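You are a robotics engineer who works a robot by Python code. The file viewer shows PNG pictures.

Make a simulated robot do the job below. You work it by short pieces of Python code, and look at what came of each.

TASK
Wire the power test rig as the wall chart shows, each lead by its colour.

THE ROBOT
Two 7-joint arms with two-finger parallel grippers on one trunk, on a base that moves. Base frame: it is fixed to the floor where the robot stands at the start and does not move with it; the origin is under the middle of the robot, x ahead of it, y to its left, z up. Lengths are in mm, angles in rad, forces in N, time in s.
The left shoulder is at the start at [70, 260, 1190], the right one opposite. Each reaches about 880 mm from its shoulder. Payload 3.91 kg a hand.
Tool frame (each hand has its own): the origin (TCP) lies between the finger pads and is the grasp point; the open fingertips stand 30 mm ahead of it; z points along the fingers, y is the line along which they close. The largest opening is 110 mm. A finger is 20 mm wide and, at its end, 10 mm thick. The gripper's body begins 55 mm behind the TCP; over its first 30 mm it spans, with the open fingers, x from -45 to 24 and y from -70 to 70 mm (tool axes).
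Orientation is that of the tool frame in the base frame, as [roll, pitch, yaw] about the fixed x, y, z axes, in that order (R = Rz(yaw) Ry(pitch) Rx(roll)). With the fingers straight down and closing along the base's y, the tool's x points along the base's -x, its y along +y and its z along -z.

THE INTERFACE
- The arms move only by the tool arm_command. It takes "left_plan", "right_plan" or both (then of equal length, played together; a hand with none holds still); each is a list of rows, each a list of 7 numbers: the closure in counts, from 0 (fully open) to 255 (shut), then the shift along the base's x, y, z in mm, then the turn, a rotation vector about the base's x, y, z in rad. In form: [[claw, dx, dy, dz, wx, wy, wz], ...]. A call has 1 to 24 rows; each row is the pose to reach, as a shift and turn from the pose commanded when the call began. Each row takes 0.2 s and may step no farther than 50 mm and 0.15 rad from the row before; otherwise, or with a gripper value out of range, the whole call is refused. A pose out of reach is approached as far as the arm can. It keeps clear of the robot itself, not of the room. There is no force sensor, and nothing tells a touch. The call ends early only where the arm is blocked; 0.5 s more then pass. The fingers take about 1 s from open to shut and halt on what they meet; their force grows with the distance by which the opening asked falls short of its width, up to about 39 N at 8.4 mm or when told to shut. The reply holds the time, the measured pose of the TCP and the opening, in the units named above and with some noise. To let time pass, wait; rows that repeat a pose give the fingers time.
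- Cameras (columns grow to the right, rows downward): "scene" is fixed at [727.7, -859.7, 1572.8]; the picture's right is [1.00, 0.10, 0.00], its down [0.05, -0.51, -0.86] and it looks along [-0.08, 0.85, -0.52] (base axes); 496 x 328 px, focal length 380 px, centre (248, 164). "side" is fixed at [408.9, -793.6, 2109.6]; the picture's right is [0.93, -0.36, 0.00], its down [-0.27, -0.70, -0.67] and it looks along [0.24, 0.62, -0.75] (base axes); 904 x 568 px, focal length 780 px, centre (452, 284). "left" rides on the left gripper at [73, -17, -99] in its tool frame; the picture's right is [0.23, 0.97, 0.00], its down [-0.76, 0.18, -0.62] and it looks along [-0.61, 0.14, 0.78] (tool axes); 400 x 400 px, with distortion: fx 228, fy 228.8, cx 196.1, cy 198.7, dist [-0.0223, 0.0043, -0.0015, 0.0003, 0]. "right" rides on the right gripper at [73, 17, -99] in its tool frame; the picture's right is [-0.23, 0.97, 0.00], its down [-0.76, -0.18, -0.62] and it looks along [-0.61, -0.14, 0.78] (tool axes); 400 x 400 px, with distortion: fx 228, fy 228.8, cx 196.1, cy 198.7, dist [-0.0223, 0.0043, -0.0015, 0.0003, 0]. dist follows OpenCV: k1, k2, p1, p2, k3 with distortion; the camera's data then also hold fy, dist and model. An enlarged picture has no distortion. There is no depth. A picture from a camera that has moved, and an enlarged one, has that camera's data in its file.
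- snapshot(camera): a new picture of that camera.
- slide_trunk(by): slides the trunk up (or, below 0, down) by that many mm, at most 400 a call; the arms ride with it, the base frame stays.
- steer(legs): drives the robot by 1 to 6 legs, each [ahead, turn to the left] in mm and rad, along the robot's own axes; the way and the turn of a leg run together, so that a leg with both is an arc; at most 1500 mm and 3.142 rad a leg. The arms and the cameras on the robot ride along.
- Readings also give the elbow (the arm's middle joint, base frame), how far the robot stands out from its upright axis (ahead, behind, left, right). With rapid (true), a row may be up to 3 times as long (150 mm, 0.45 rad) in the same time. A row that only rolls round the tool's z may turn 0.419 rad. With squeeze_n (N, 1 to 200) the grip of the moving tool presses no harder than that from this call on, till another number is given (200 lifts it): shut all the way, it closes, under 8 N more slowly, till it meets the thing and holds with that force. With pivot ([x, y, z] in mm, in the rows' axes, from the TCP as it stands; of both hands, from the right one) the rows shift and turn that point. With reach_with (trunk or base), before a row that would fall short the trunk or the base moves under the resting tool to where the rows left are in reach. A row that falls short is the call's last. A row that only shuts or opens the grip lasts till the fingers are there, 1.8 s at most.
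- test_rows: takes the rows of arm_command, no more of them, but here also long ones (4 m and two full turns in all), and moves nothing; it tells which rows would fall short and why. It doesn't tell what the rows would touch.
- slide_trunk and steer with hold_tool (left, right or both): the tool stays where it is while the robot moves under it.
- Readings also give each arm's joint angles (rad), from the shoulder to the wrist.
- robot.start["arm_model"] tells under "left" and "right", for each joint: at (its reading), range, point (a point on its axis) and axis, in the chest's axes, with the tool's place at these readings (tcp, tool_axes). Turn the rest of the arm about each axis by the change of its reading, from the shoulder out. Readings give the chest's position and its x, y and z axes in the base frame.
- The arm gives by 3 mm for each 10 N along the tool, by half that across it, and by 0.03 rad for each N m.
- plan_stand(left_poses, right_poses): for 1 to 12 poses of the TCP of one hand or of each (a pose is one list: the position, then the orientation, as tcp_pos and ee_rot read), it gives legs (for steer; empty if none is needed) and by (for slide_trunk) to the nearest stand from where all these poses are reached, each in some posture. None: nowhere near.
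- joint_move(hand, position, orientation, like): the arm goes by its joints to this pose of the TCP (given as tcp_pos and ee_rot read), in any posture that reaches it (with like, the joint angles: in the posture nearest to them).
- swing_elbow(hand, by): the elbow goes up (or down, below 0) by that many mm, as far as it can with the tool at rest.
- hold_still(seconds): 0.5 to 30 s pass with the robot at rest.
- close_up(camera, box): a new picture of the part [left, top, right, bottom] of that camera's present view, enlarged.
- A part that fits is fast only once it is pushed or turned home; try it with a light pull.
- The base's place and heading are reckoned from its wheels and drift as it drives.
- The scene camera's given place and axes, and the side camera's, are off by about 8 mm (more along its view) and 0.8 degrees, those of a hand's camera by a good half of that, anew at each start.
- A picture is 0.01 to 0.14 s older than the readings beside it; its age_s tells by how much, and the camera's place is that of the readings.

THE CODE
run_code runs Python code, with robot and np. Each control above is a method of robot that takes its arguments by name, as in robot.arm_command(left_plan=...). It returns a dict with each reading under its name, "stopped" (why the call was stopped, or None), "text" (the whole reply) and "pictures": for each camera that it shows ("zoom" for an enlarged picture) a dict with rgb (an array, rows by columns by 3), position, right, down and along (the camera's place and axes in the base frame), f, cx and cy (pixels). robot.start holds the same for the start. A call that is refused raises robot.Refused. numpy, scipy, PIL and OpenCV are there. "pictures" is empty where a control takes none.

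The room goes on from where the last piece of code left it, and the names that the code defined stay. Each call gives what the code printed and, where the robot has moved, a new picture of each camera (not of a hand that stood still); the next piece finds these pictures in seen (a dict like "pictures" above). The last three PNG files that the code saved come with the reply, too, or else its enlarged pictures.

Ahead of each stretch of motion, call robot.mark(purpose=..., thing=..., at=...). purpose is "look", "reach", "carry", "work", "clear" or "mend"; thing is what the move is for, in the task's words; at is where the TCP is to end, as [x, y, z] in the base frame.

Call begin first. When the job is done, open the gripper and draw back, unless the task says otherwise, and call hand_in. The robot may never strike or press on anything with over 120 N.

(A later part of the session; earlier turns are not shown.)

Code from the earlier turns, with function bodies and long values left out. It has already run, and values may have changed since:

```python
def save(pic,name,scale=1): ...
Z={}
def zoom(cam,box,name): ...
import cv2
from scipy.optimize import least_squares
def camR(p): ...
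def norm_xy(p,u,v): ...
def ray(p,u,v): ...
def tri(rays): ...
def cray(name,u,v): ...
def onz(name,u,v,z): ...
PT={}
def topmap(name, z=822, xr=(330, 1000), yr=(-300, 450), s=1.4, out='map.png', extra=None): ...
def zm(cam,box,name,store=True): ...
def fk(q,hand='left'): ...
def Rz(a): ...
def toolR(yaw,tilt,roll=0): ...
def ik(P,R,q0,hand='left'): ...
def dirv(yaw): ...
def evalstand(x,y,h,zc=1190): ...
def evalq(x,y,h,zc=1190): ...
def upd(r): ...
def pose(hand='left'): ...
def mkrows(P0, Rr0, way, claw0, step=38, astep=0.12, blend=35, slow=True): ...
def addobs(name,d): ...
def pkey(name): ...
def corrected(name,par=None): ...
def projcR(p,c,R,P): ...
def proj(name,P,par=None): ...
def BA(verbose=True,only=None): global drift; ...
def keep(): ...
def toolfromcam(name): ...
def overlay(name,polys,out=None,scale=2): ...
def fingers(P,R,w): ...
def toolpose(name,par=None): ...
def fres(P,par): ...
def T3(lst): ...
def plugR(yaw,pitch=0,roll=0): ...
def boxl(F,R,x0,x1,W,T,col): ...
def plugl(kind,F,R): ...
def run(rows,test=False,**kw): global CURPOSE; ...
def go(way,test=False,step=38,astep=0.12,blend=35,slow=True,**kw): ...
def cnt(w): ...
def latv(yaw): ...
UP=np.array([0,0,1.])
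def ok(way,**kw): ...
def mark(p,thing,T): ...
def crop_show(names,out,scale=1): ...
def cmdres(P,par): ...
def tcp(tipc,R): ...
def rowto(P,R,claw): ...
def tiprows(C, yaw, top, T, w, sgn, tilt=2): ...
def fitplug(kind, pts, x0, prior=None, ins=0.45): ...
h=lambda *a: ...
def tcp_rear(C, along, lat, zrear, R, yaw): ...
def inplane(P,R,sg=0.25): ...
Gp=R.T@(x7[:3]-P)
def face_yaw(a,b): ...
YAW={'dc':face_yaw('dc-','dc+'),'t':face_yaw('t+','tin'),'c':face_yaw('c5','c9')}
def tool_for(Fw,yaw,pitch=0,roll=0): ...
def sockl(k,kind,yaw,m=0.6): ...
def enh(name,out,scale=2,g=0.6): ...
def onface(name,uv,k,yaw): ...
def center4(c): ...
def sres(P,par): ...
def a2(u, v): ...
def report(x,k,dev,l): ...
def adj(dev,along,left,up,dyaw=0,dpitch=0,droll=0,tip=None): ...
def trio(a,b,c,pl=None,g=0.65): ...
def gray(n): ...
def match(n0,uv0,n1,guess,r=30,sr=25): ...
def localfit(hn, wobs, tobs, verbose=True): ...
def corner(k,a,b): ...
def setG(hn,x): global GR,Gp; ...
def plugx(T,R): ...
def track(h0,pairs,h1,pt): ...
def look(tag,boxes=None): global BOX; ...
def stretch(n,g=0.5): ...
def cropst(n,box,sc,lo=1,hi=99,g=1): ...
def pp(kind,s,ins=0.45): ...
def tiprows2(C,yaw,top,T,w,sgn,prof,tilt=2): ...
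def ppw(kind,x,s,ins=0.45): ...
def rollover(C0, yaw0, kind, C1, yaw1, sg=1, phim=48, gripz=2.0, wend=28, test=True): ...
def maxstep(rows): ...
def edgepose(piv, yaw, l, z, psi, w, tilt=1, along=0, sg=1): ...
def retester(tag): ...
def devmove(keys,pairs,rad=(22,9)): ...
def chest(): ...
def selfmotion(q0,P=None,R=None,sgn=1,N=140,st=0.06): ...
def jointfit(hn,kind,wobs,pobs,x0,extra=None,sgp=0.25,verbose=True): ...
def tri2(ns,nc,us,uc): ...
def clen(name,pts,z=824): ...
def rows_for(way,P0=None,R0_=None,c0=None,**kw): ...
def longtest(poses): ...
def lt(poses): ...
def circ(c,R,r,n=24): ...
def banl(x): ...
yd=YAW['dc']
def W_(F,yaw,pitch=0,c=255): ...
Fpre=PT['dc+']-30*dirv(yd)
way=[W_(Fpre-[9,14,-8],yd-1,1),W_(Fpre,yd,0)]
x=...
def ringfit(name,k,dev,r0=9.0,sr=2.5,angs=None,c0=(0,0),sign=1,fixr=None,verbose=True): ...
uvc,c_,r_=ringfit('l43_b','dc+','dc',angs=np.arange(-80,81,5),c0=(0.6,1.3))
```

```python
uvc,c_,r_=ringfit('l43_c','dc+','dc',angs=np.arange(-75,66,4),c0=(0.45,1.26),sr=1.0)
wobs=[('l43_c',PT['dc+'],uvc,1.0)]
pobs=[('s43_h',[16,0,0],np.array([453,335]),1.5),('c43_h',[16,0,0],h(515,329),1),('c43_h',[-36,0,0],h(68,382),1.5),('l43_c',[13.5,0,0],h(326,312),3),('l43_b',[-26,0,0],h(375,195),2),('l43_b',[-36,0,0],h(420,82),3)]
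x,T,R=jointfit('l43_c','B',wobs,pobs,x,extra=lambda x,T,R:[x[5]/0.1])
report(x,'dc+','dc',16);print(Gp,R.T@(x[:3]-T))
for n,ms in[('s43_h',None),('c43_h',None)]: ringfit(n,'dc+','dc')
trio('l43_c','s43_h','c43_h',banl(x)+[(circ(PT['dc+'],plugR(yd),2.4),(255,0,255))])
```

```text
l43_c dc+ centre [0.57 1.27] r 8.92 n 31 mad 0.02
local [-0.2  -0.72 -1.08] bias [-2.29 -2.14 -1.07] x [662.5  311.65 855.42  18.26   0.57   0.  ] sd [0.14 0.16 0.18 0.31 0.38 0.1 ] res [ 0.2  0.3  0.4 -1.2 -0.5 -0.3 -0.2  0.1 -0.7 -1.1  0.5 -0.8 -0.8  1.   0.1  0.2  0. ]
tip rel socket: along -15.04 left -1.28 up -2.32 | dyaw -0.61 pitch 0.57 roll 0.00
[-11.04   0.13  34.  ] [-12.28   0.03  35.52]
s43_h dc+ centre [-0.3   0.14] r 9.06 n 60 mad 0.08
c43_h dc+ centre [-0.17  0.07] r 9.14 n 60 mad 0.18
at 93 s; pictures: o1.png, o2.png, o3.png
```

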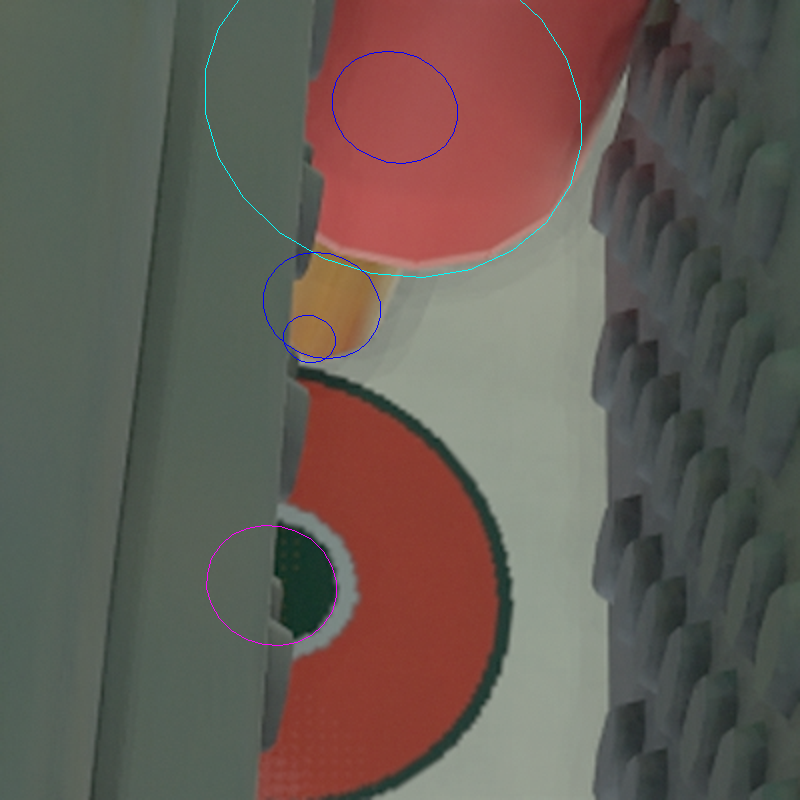

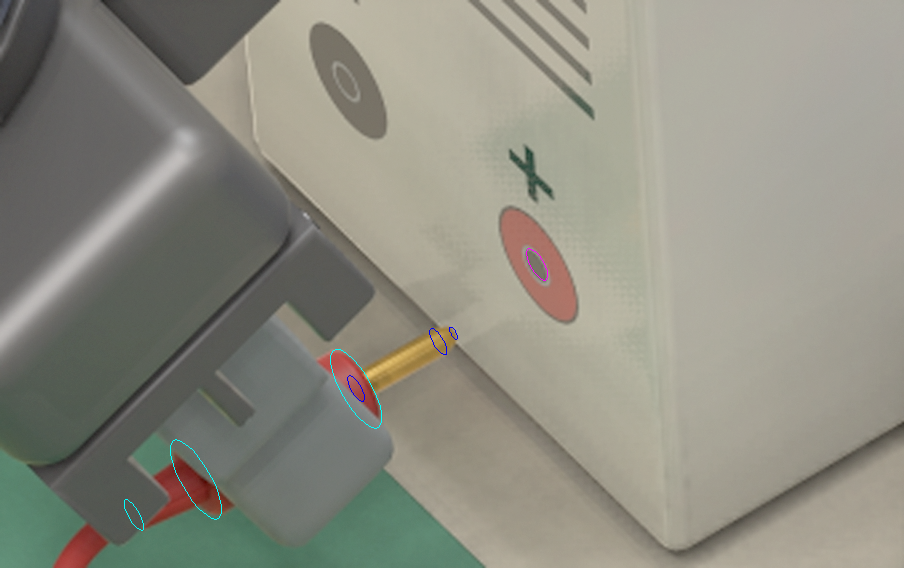

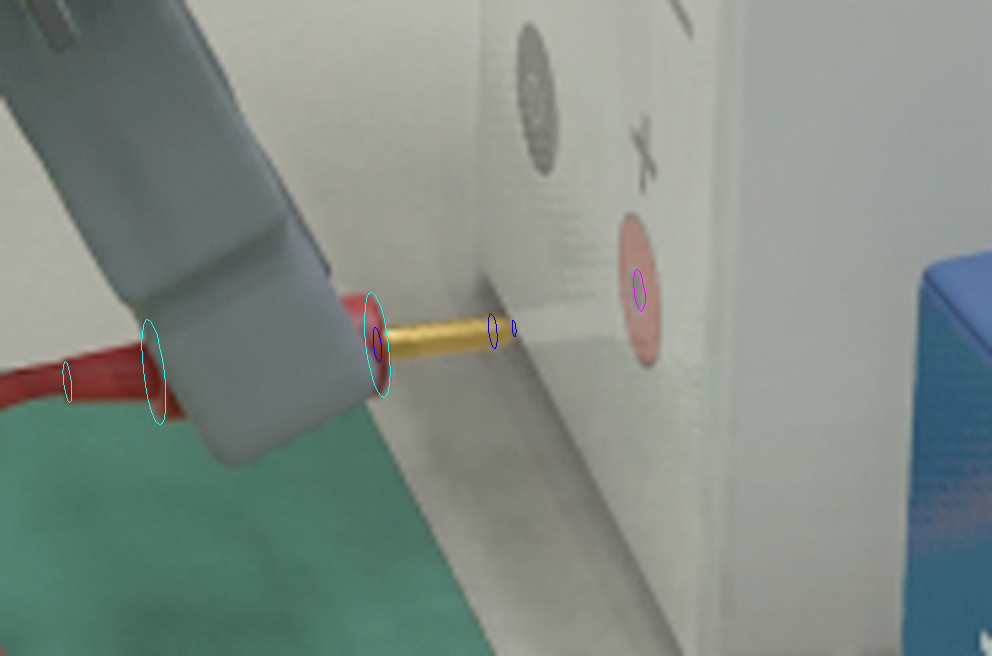

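```python
setG('l43_c',x);tip=ppw('B',x,[16,0,0])
P1,R1=adj('dc',12.3,1.3,2.3,dyaw=0.5,dpitch=-0.4,tip=tip)
mark('carry','red lead, first plug to DC supply +',P1)
r=go([(P1,R1,255)])
BOX=[[172,176,208,212],[370,266,398,283.6],[256,163,274,174.9]]
a,b,c=look('44')
T,R=toolpose(a);x=plugx(T,R);report(x,'dc+','dc',16)
trio(a,b,c)
```

```text
p44 rows 1 stopped None t 93.9 cmd [651.11 310.37 885.68] err [-0.11 -2.37 -0.38] [-1.64 -4.55 -2.41] w 10.6 q [0.099, 0.504, 0.099, 1.569, -0.974, -1.005, 1.072] chest [259.3, -227.0, 1399.3]
tip rel socket: along -0.86 left 0.83 up -0.21 | dyaw -0.16 pitch 0.61 roll 0.04
at 94 s; pictures: scene, left, side, o1.png, o2.png, o3.png
```

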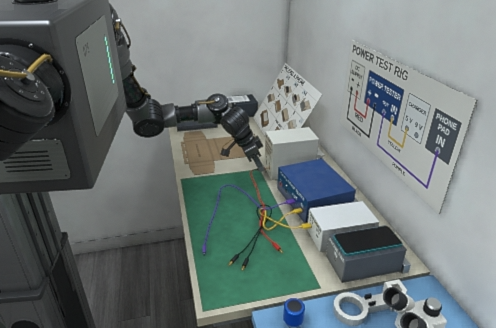

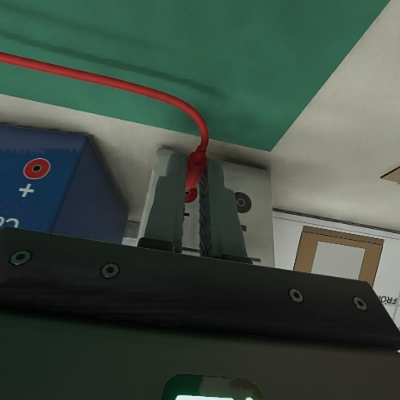

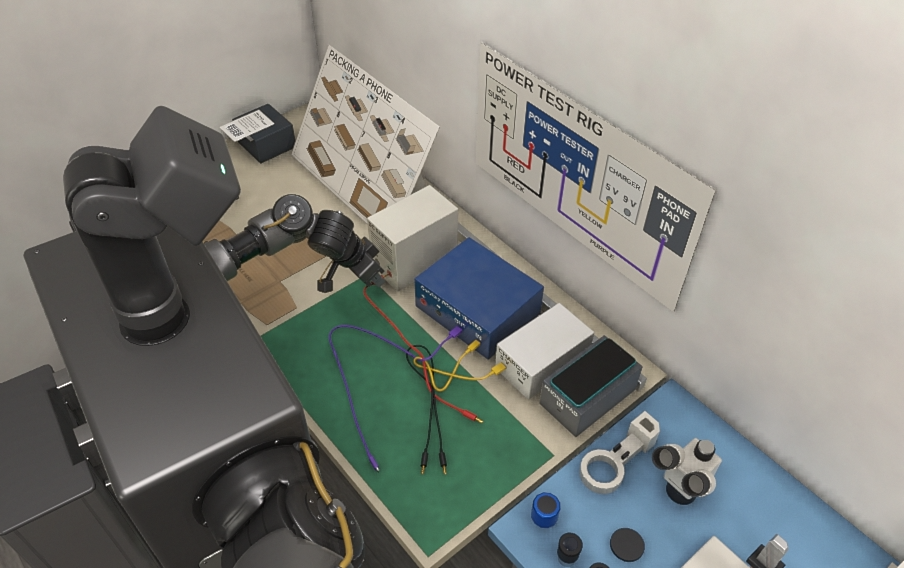

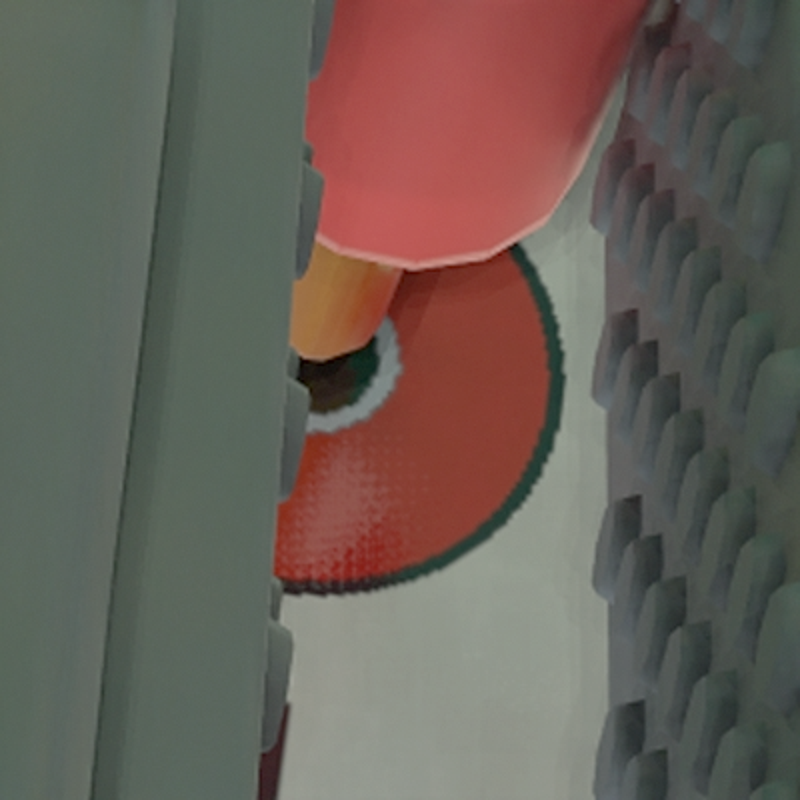

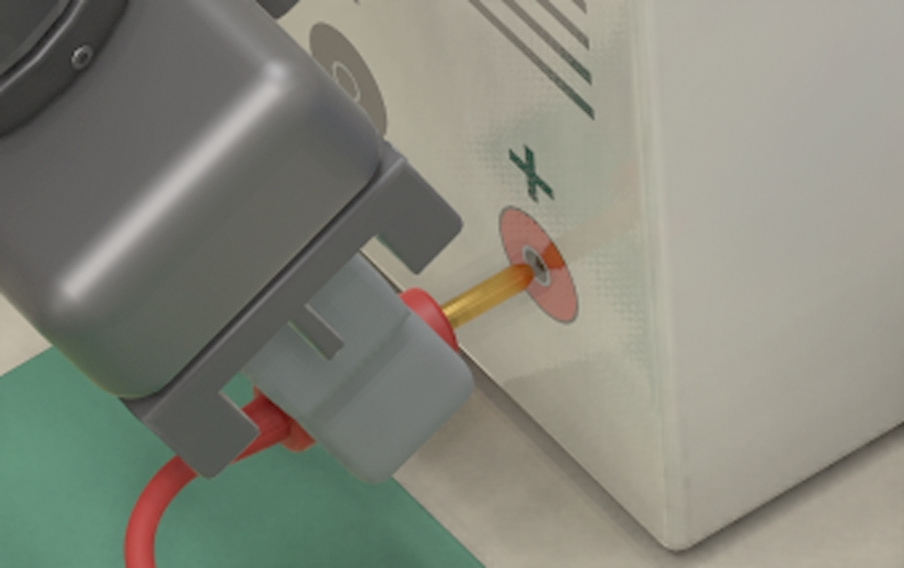

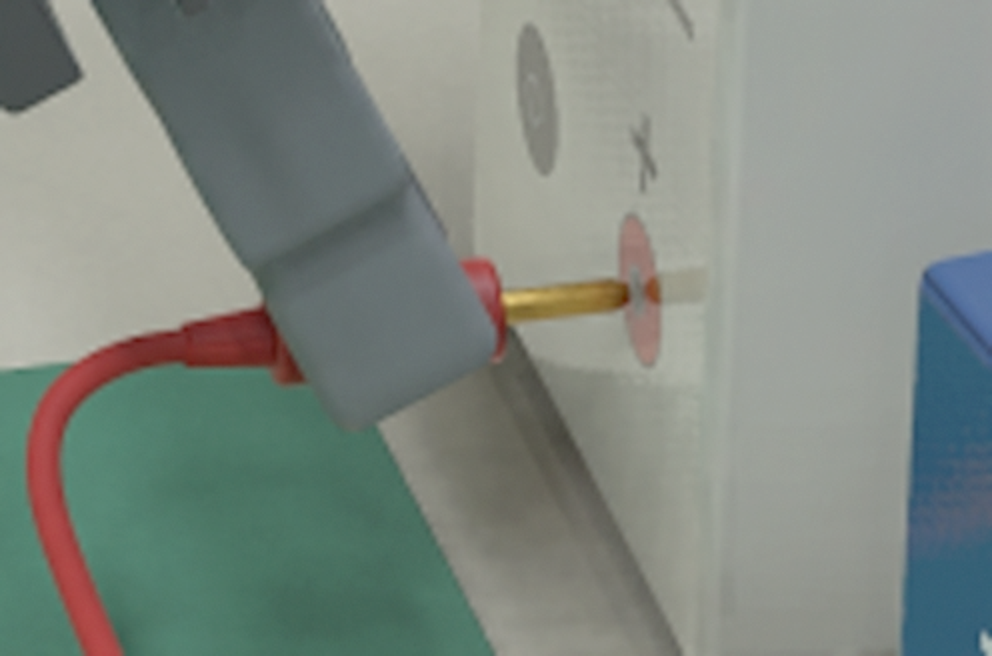

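```python
uvc,c_,r_=ringfit('l44_b','dc+','dc',angs=np.arange(-20,95,3),c0=(0.9,0.2),sr=1.8,fixr=8.95)
tobs=track('l43_c',[('s43_h','s44_g',30,1.0),('c43_h','c44_g',16,0.7)],'l44_b',pp('B',[-3,0,0]))
tobs+=[('s44_g',pp('B',[16,0,0]),np.array([532,271]),2),('c44_g',pp('B',[16,0,0]),h(630,292),1.5)]
T,R=localfit('l44_b',[('l44_b',PT['dc+'],uvc,1.0)],tobs);x=plugx(T,R);report(x,'dc+','dc',16)
```

```text
l44_b dc+ centre [ 0.92 -0.05] r 8.95 n 39 mad 0.02
s44_g match 0.985; c44_g match 0.980; local [ 0.12 -0.92  0.21] sd [0.14 0.18 0.17] res [ 0.  -0.4 -0.5 -0.1 -0.   1.7 -0.2 -1.1  0.2  0. ] bias [-0.85 -1.78 -1.38]
tip rel socket: along -1.05 left -0.11 up -0.02 | dyaw -0.17 pitch 0.60 roll 0.04
at 94 s; pictures: none, as the robot has not moved
```

```python
W=[adj('dc',s,0.1,0.0) for s in(3,7,11,15)]
rows=[rowto(P,R_,255) for P,R_ in W]
mark('work','red lead, first plug into DC supply +',W[-1][0])
r=run(rows)
a,b,c=look('45')
tobs=track('l44_b',[('s44_g','s45_g',30,1.0),('c44_g','c45_g',16,0.7)],a,pp('B',[-27,0,0]))
T,R=localfit(a,[],tobs);x=plugx(T,R);report(x,'dc+','dc',16)
trio(a,b,c,banl(x)[:3])
```

```text
p45 rows 4 stopped None t 95.1 cmd [665.27 315.31 885.68] err [-2.67 -2.41  0.22] [-2.92 -0.77 -3.41] w 10.6 q [0.141, 0.503, 0.084, 1.518, -0.965, -1.004, 1.051] chest [257.5, -228.0, 1399.1]
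s45_g match 0.853; c45_g match 0.941; local [-0.28  0.31  1.49] sd [0.15 0.42 0.37] res [-0.6  0.5  0.9 -0.2] bias [-3.57 -3.04 -0.59]
tip rel socket: along 10.85 left -0.39 up 0.58 | dyaw -0.25 pitch 0.35 roll 0.03
at 95 s; pictures: scene, left, side, o1.png, o2.png, o3.png
```

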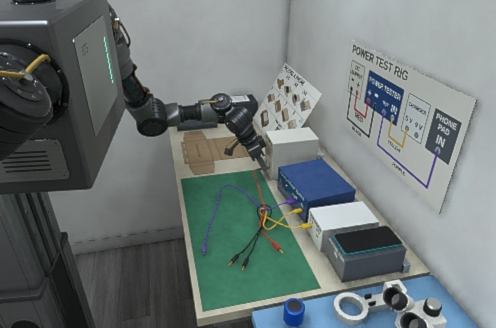

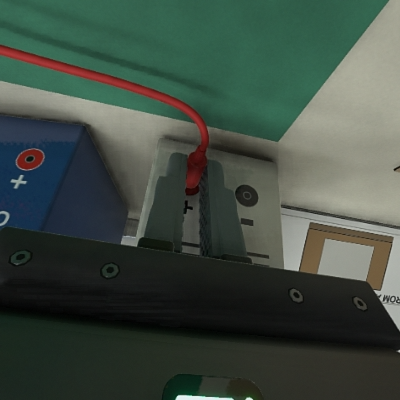

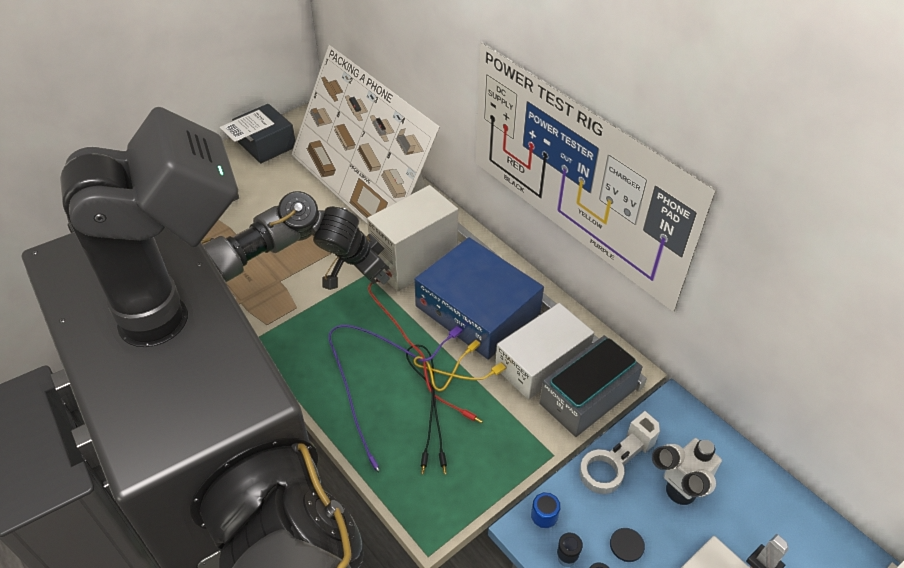

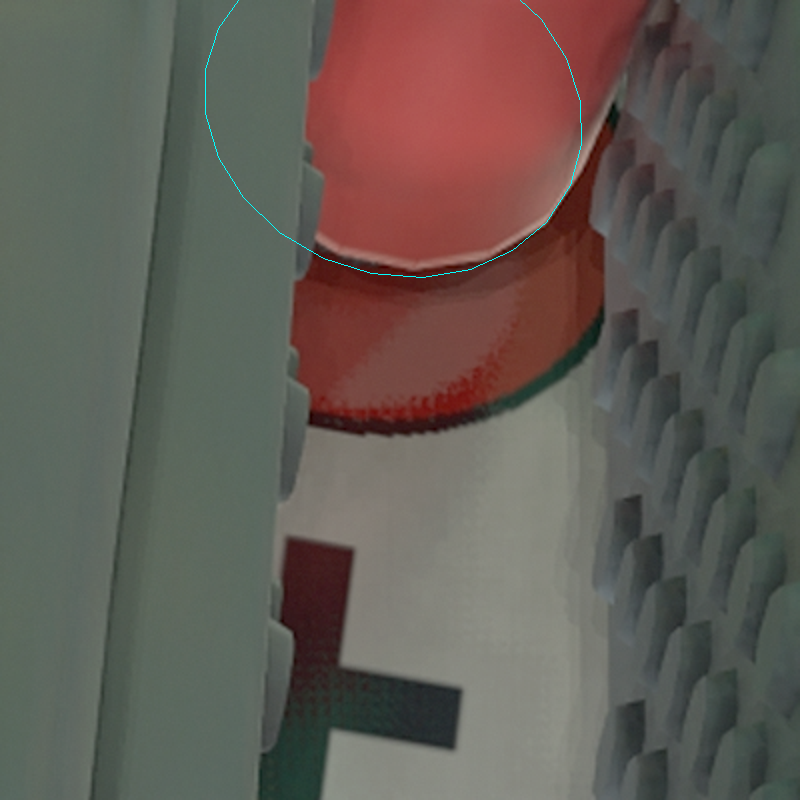

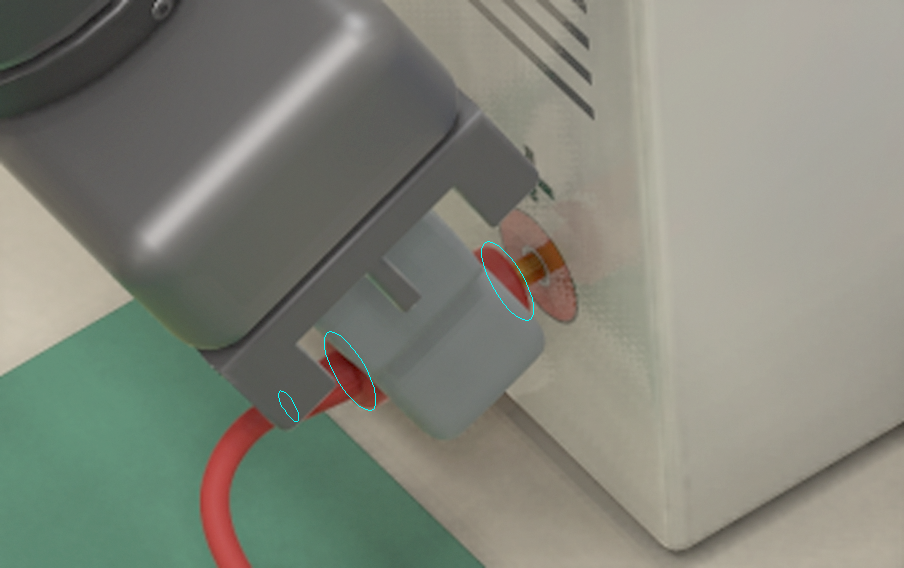

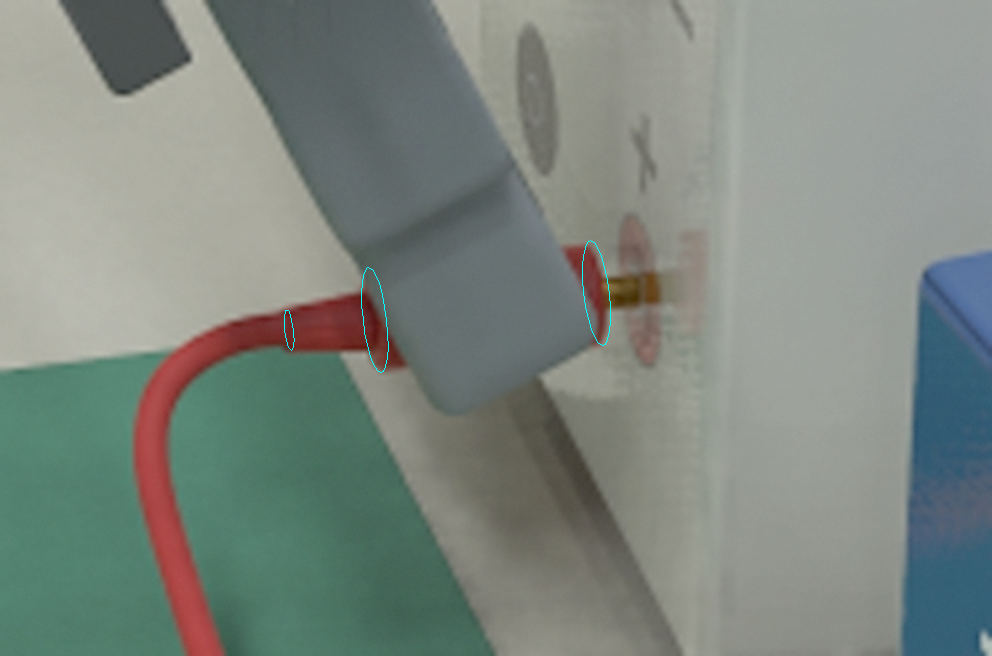

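```python
W=[adj('dc',s,0.1,-0.3) for s in(4,8)]
rows=[rowto(P,R_,255) for P,R_ in W]
mark('work','red lead, first plug into DC supply +',W[-1][0])
r=run(rows)
a,b,c=look('46')
tobs=track('l45_b',[('s45_g','s46_g',30,1.0),('c45_g','c46_g',16,0.7)],a,pp('B',[-27,0,0]))
T,R=localfit(a,[],tobs);x=plugx(T,R);report(x,'dc+','dc',16)
print('DC moved',match('s45_g',np.array([680,535.]),'s46_g',np.array([680,535.]),r=25)[0]-[680,535])
zm('scene',[222,115,292,185],'c46_w',False)
trio(a,'s46_g',c);enh('c46_w','o2',2,0.7)
```

```text
p46 rows 2 stopped None t 95.8 cmd [672.81 317.99 885.38] err [-3.81 -3.49  0.52] [-7.61 10.33 -8.81] w 10.6 q [0.169, 0.499, 0.079, 1.487, -0.981, -1.009, 1.049] chest [256.9, -227.9, 1398.0]
s46_g match 0.889; c46_g match 0.970; local [-1.36 -1.37  0.31] sd [0.15 0.42 0.37] res [-0.6  0.1  0.8 -0. ] bias [-5.57 -3.73 -0.04]
tip rel socket: along 16.43 left -0.30 up 0.36 | dyaw -0.31 pitch -0.29 roll 0.11
DC moved [ 0.   -0.01]
at 96 s; pictures: scene, left, side, o1.png, o3.png, o2.png
```

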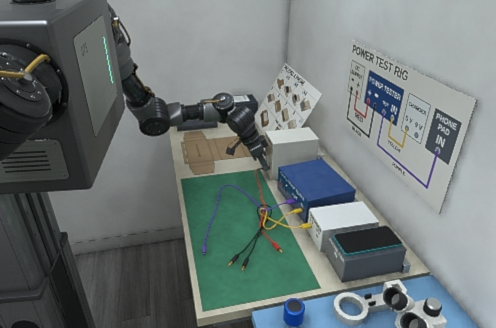

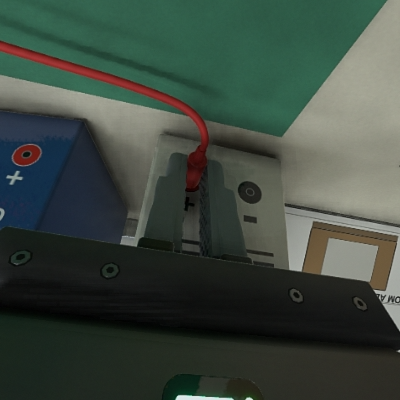

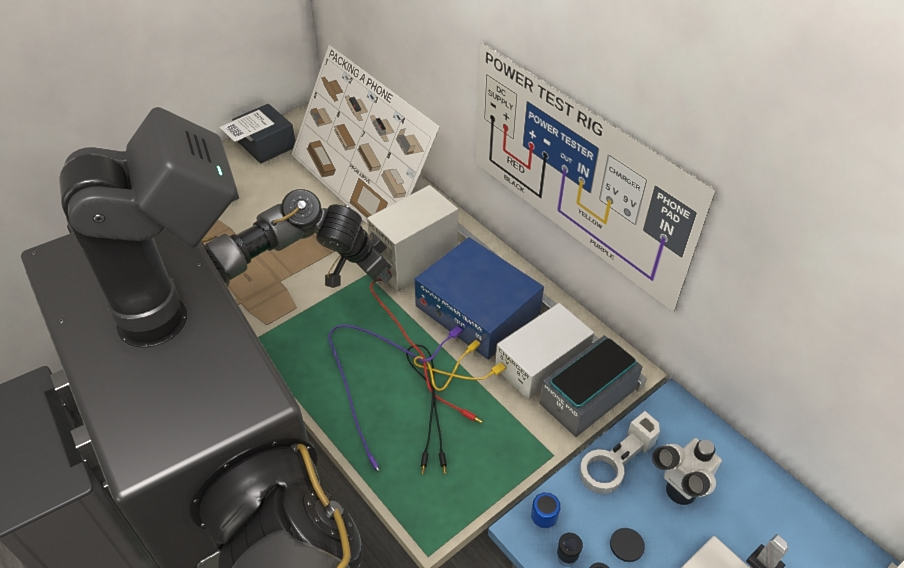

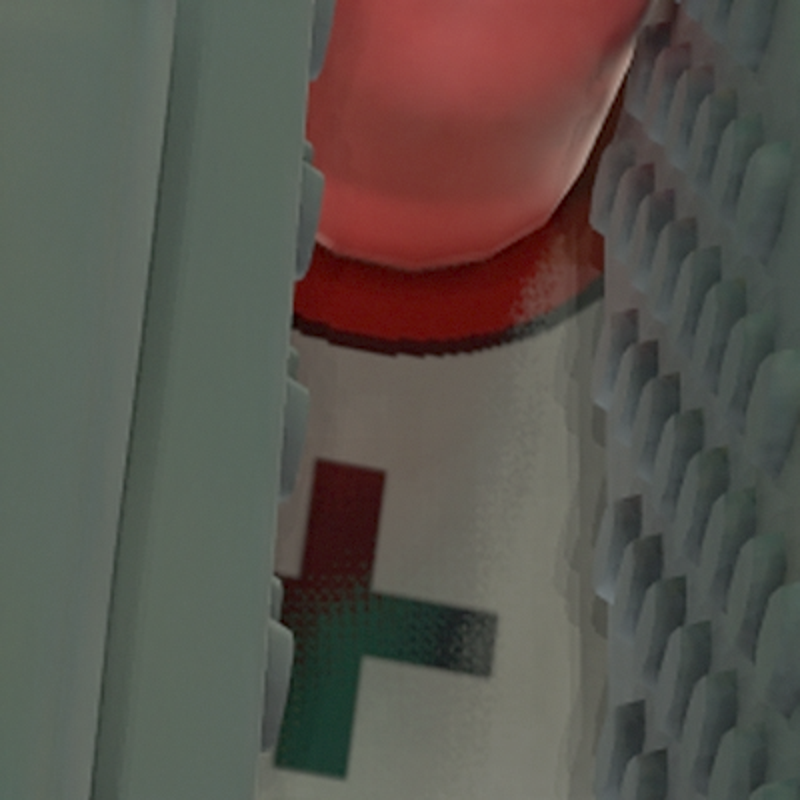

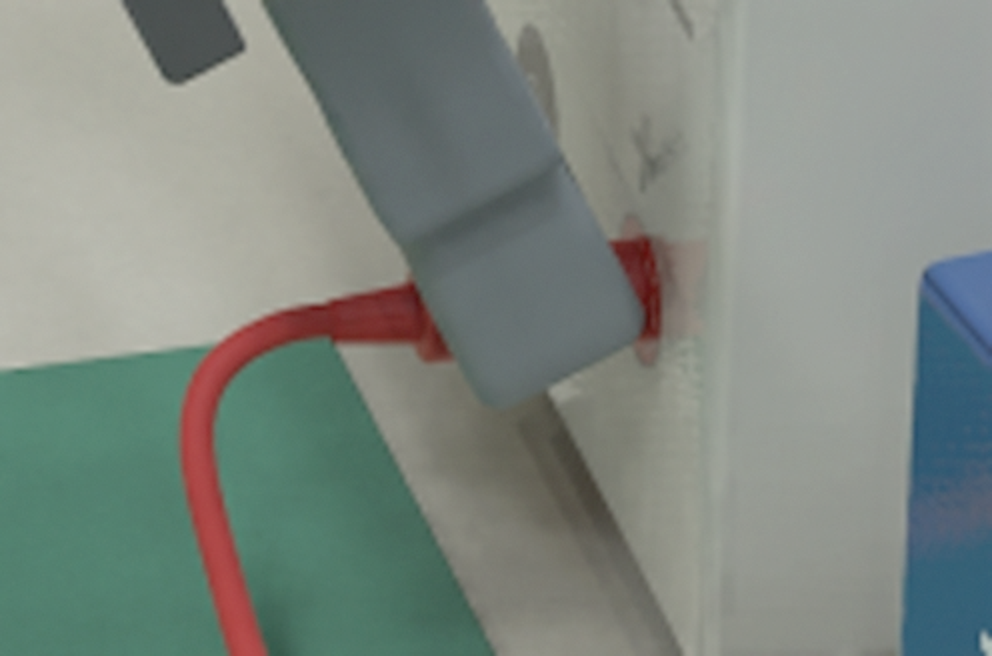

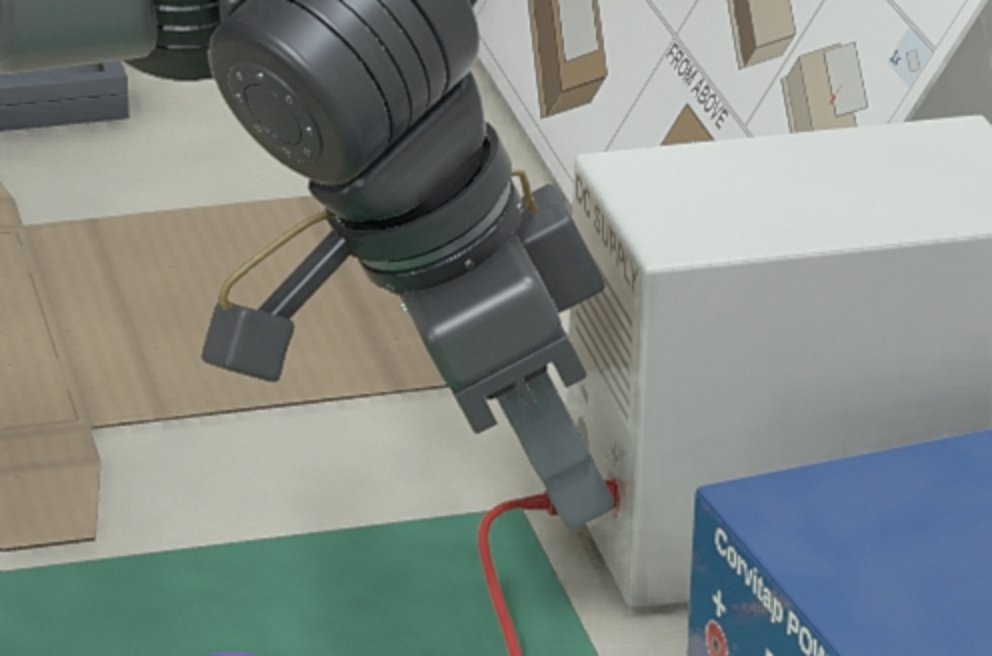

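```python
W=[adj('dc',1.3,0,0),adj('dc',-3.5,0,0),adj('dc',-8.2,0,0)]
rows=[rowto(P,R_,255) for P,R_ in W]
mark('work','red lead, press home and light pull',W[-1][0])
r=run(rows)
a,b,c=look('47')
tobs=track('l46_b',[('s46_g','s47_g',30,1.0),('c46_g','c47_g',16,0.7)],a,pp('B',[-27,0,0]))
T,R=localfit(a,[],tobs);x=plugx(T,R);report(x,'dc+','dc',16)
print('DC moved',match('s45_g',np.array([680,535.]),'s47_g',np.array([680,535.]),r=25)[0]-[680,535])
zm('side',[385,325,525,413],'s47_k',False);zm('side',[405,440,469,480],'s47_b',False);zm('scene',[222,250,256,276],'c47_b',False)
enh(c,'o1',2,0.7);enh('s47_k','o2',1,0.7);enh('s47_b','o3',1,0.6)
```

```text
p47 rows 3 stopped None t 96.6 cmd [665.05 315.34 885.38] err [ 3.55 -1.04  0.02] [-3.46 -2.   -4.84] w 10.6 q [0.15, 0.503, 0.08, 1.508, -0.956, -0.998, 1.044] chest [258.4, -226.9, 1398.3]
s47_g match 0.940; c47_g match 0.986; local [-1.   -1.05 -0.32] sd [0.15 0.42 0.37] res [ 0.3 -0.6 -0.4  0.5] bias [ 1.91 -1.19 -0.54]
tip rel socket: along 16.47 left -0.31 up 0.40 | dyaw -0.21 pitch 0.45 roll -0.06
DC moved [-0.04 -0.02]
at 97 s; pictures: scene, side, o1.png, o2.png, o3.png
```

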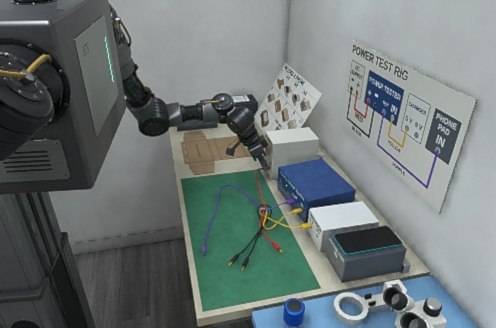

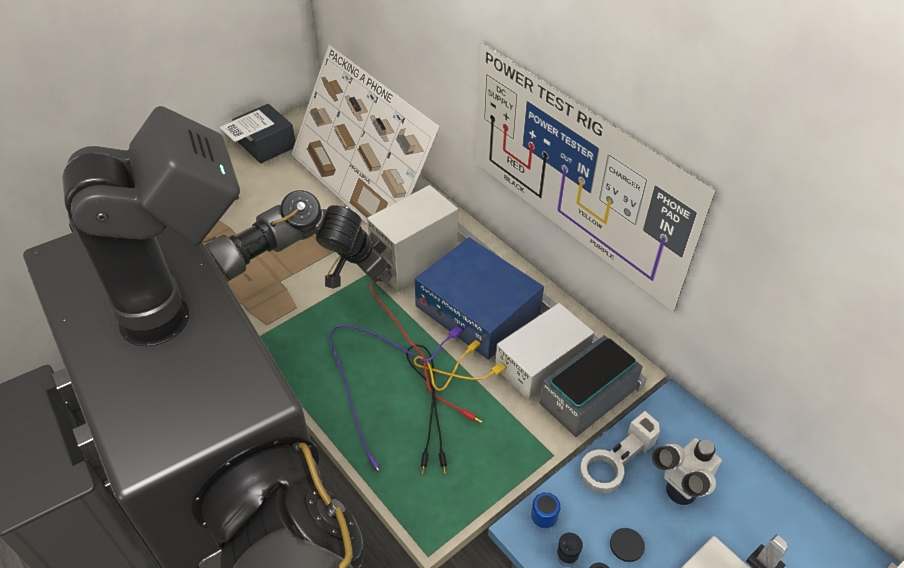

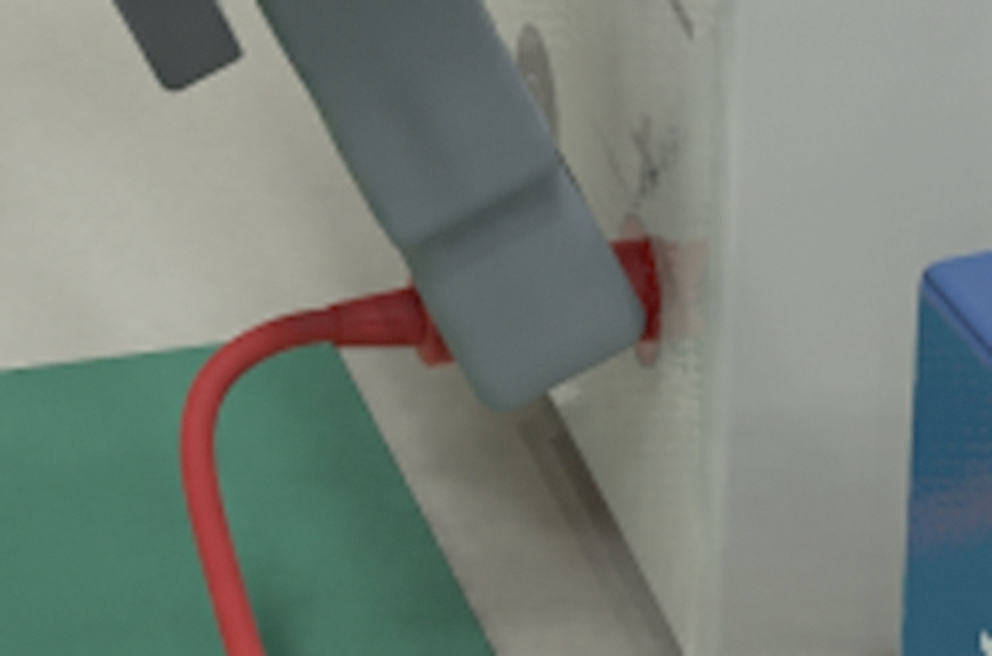

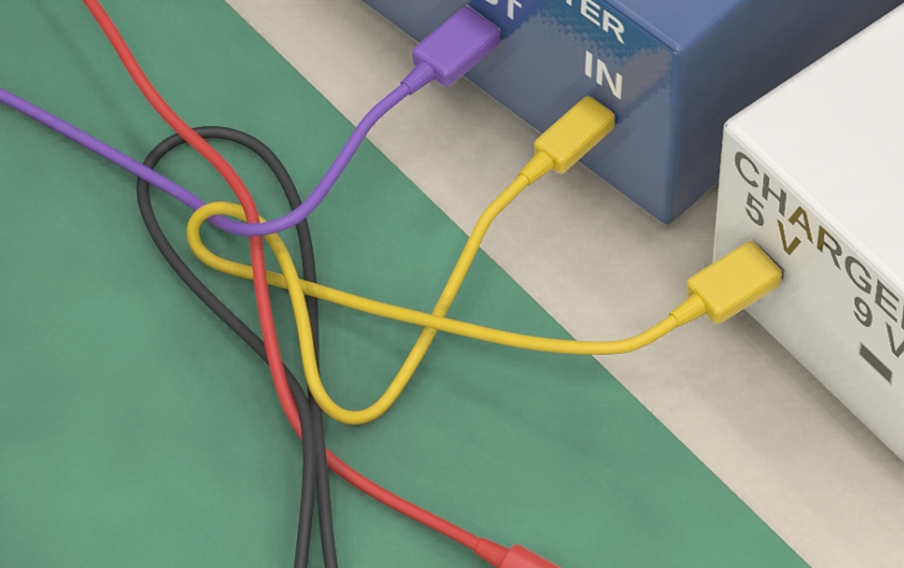

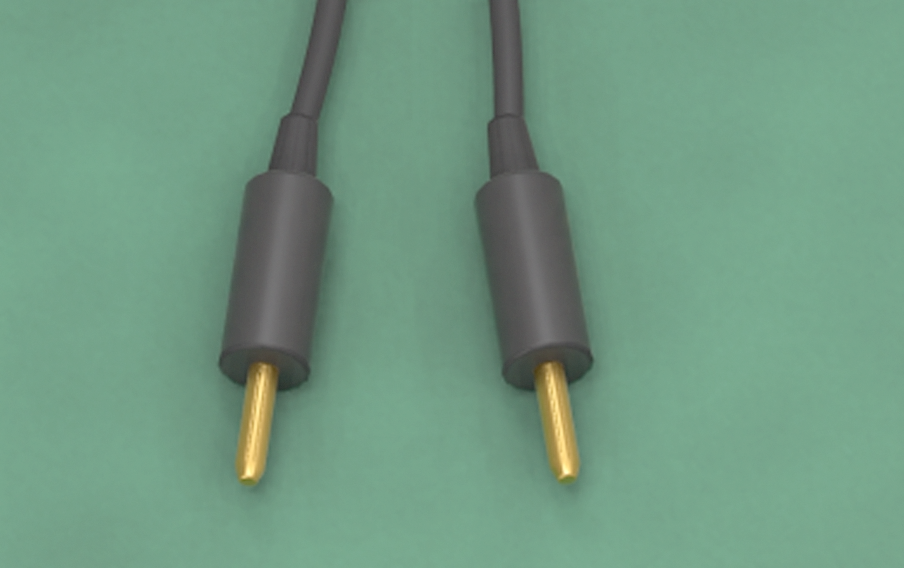

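```python
enh('c47_b','o1',2,0.6)
```

```text
at 97 s; pictures: o1.png
```

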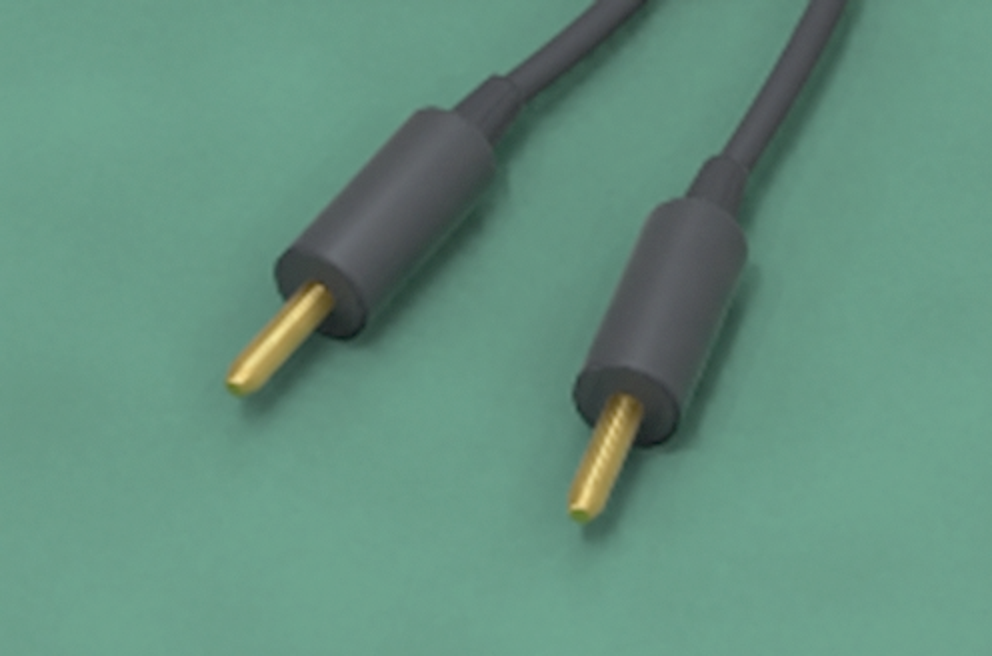

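```python
def banpose(ns,nc,pts):
    Ps=[]
    for us,uc in pts:
        P,e=tri2(ns,nc,us,uc);Ps.append(P);print('  ',P,e.round(2))
    d=Ps[0]-Ps[2];yaw=np.degrees(np.arctan2(d[1],d[0]));u=d/np.linalg.norm(d)
    F=(Ps[0]-16*u+Ps[1]+Ps[2]+36*u)/3
    print('F',F,'yaw %.1f pitch %.1f'%(yaw,np.degrees(np.arcsin(u[2]))));return F,yaw
Fb2,yb2=banpose('s47_b','c47_b',[((567,479),(581,514)),((547,367),(627,405)),((506,125),(727,168))])
Fb1,yb1=banpose('s47_b','c47_b',[((248,481),(236,387)),((264,367),(320,293)),((300,122),(508,90))])
yt=YAW['t']
Pn,Rn=adj('dc',2.7,0,0)
for TI in(15,27):
    Rg=toolR(yb2,TI);Pg=tcp_rear(Fb2,-12.8,0,Fb2[2]-6+1.2,Rg,yb2)
    Rd=toolR(yt,TI);Pd=tcp(PT['t-']-(12.8+30)*dirv(yt),Rd)
    way=[(Pn,Rn,200),(Pn+[0,0,25]-20*dirv(yd),Rn,200),(np.array([625,150,935.]),toolR(-30,22),200),(np.array([640,-40,925.]),toolR(-85,TI),200),(Pg+[0,0,45],Rg,200),(Pg,Rg,200),(Pg+[0,0,55],Rg,255),(np.array([680,-20,960.]),toolR(-50,TI+10),255),(np.array([705,100,940.]),toolR(5,TI+5),255),(Pd+[0,0,10]-5*dirv(yt),Rd,255),(Pd,Rd,255),(Pd+35*dirv(yt),Rd,255)]
    print(TI,lt(way))
```

```text
[ 647.79 -151.95  827.2 ] [0.03 0.03]
   [ 650.81 -136.07  827.01] [0.03 0.03]
   [ 657.67 -101.67  828.02] [0.16 0.16]
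F [ 650.81 -136.44  827.3 ] yaw -101.1 pitch -0.9
   [ 609.5  -138.34  827.38] [0.03 0.03]
   [ 616.52 -123.9   827.44] [0.15 0.15]
   [632.6  -91.75 827.39] [0.06 0.06]
F [ 616.58 -123.97  827.4 ] yaw -116.4 pitch -0.0
15 every row is in reach
27 every row is in reach
at 97 s; pictures: scene, side
```

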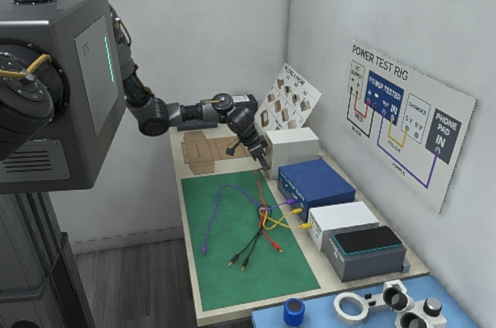

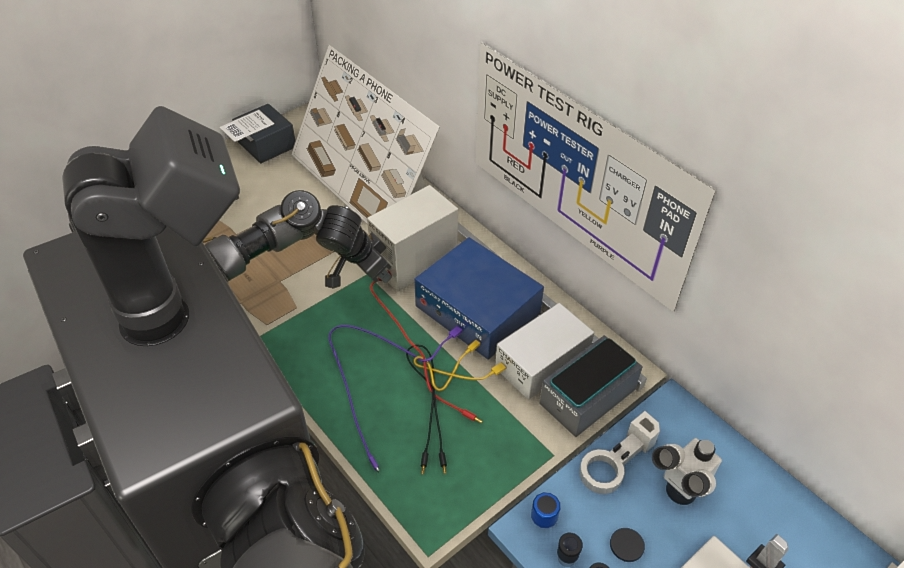

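```python
TI=18;Rg=toolR(yb2,TI);Pg=tcp_rear(Fb2,-13.0,0,Fb2[2]-6+1.2,Rg,yb2)
mark('clear','red lead, first plug',Pn)
r=run([rowto(Pn,Rn,255),rowto(Pn,Rn,cnt(24))])
c24=cnt(24)
way=[(Pn+[0,0,38]-22*dirv(yd),toolR(16,27),c24),(np.array([630,150,935.]),toolR(-30,24),c24),(np.array([645,-40,925.]),toolR(-85,TI+1),c24),(Pg+[0,0,42],Rg,c24),(Pg,Rg,c24)]
kw=dict(blend=25,step=44,astep=0.135)
rows=rows_for(way,**kw);print(len(rows),maxstep(rows))
if len(rows)<=24 and ok(way,**kw):
    mark('reach','black lead, first plug',Pg)
    r=go(way,**kw)
    zm('left',[150,140,250,240],'l49_a',False);zm('side',[410,436,474,476],'s49_p',False);zm('scene',[224,246,262,276],'c49_p',False)
    trio('l49_a','s49_p','c49_p',g=0.55)
```

```text
p48 rows 2 stopped None t 97.4 cmd [667.61 316.21 885.38] err [ 0.09  0.59 -0.88] [-3.52  4.31 -2.89] w 24.6 q [0.161, 0.503, 0.079, 1.492, -0.963, -1.002, 1.042] chest [257.1, -227.3, 1399.5]
19 (np.float64(35.595792606479534), np.float64(0.13008348767121125), np.float64(0.13011773144195857))
p49 rows 19 stopped None t 101.7 cmd [ 655.1  -114.18  853.63] err [ 1.8  -3.02  0.27] [3.14 4.81 0.48] w 24.6 q [0.864, 0.208, -1.459, 1.347, -1.145, -0.386, 0.513] chest [257.1, -226.5, 1399.6]
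at 102 s; pictures: scene, left, side, o1.png, o2.png, o3.png
```

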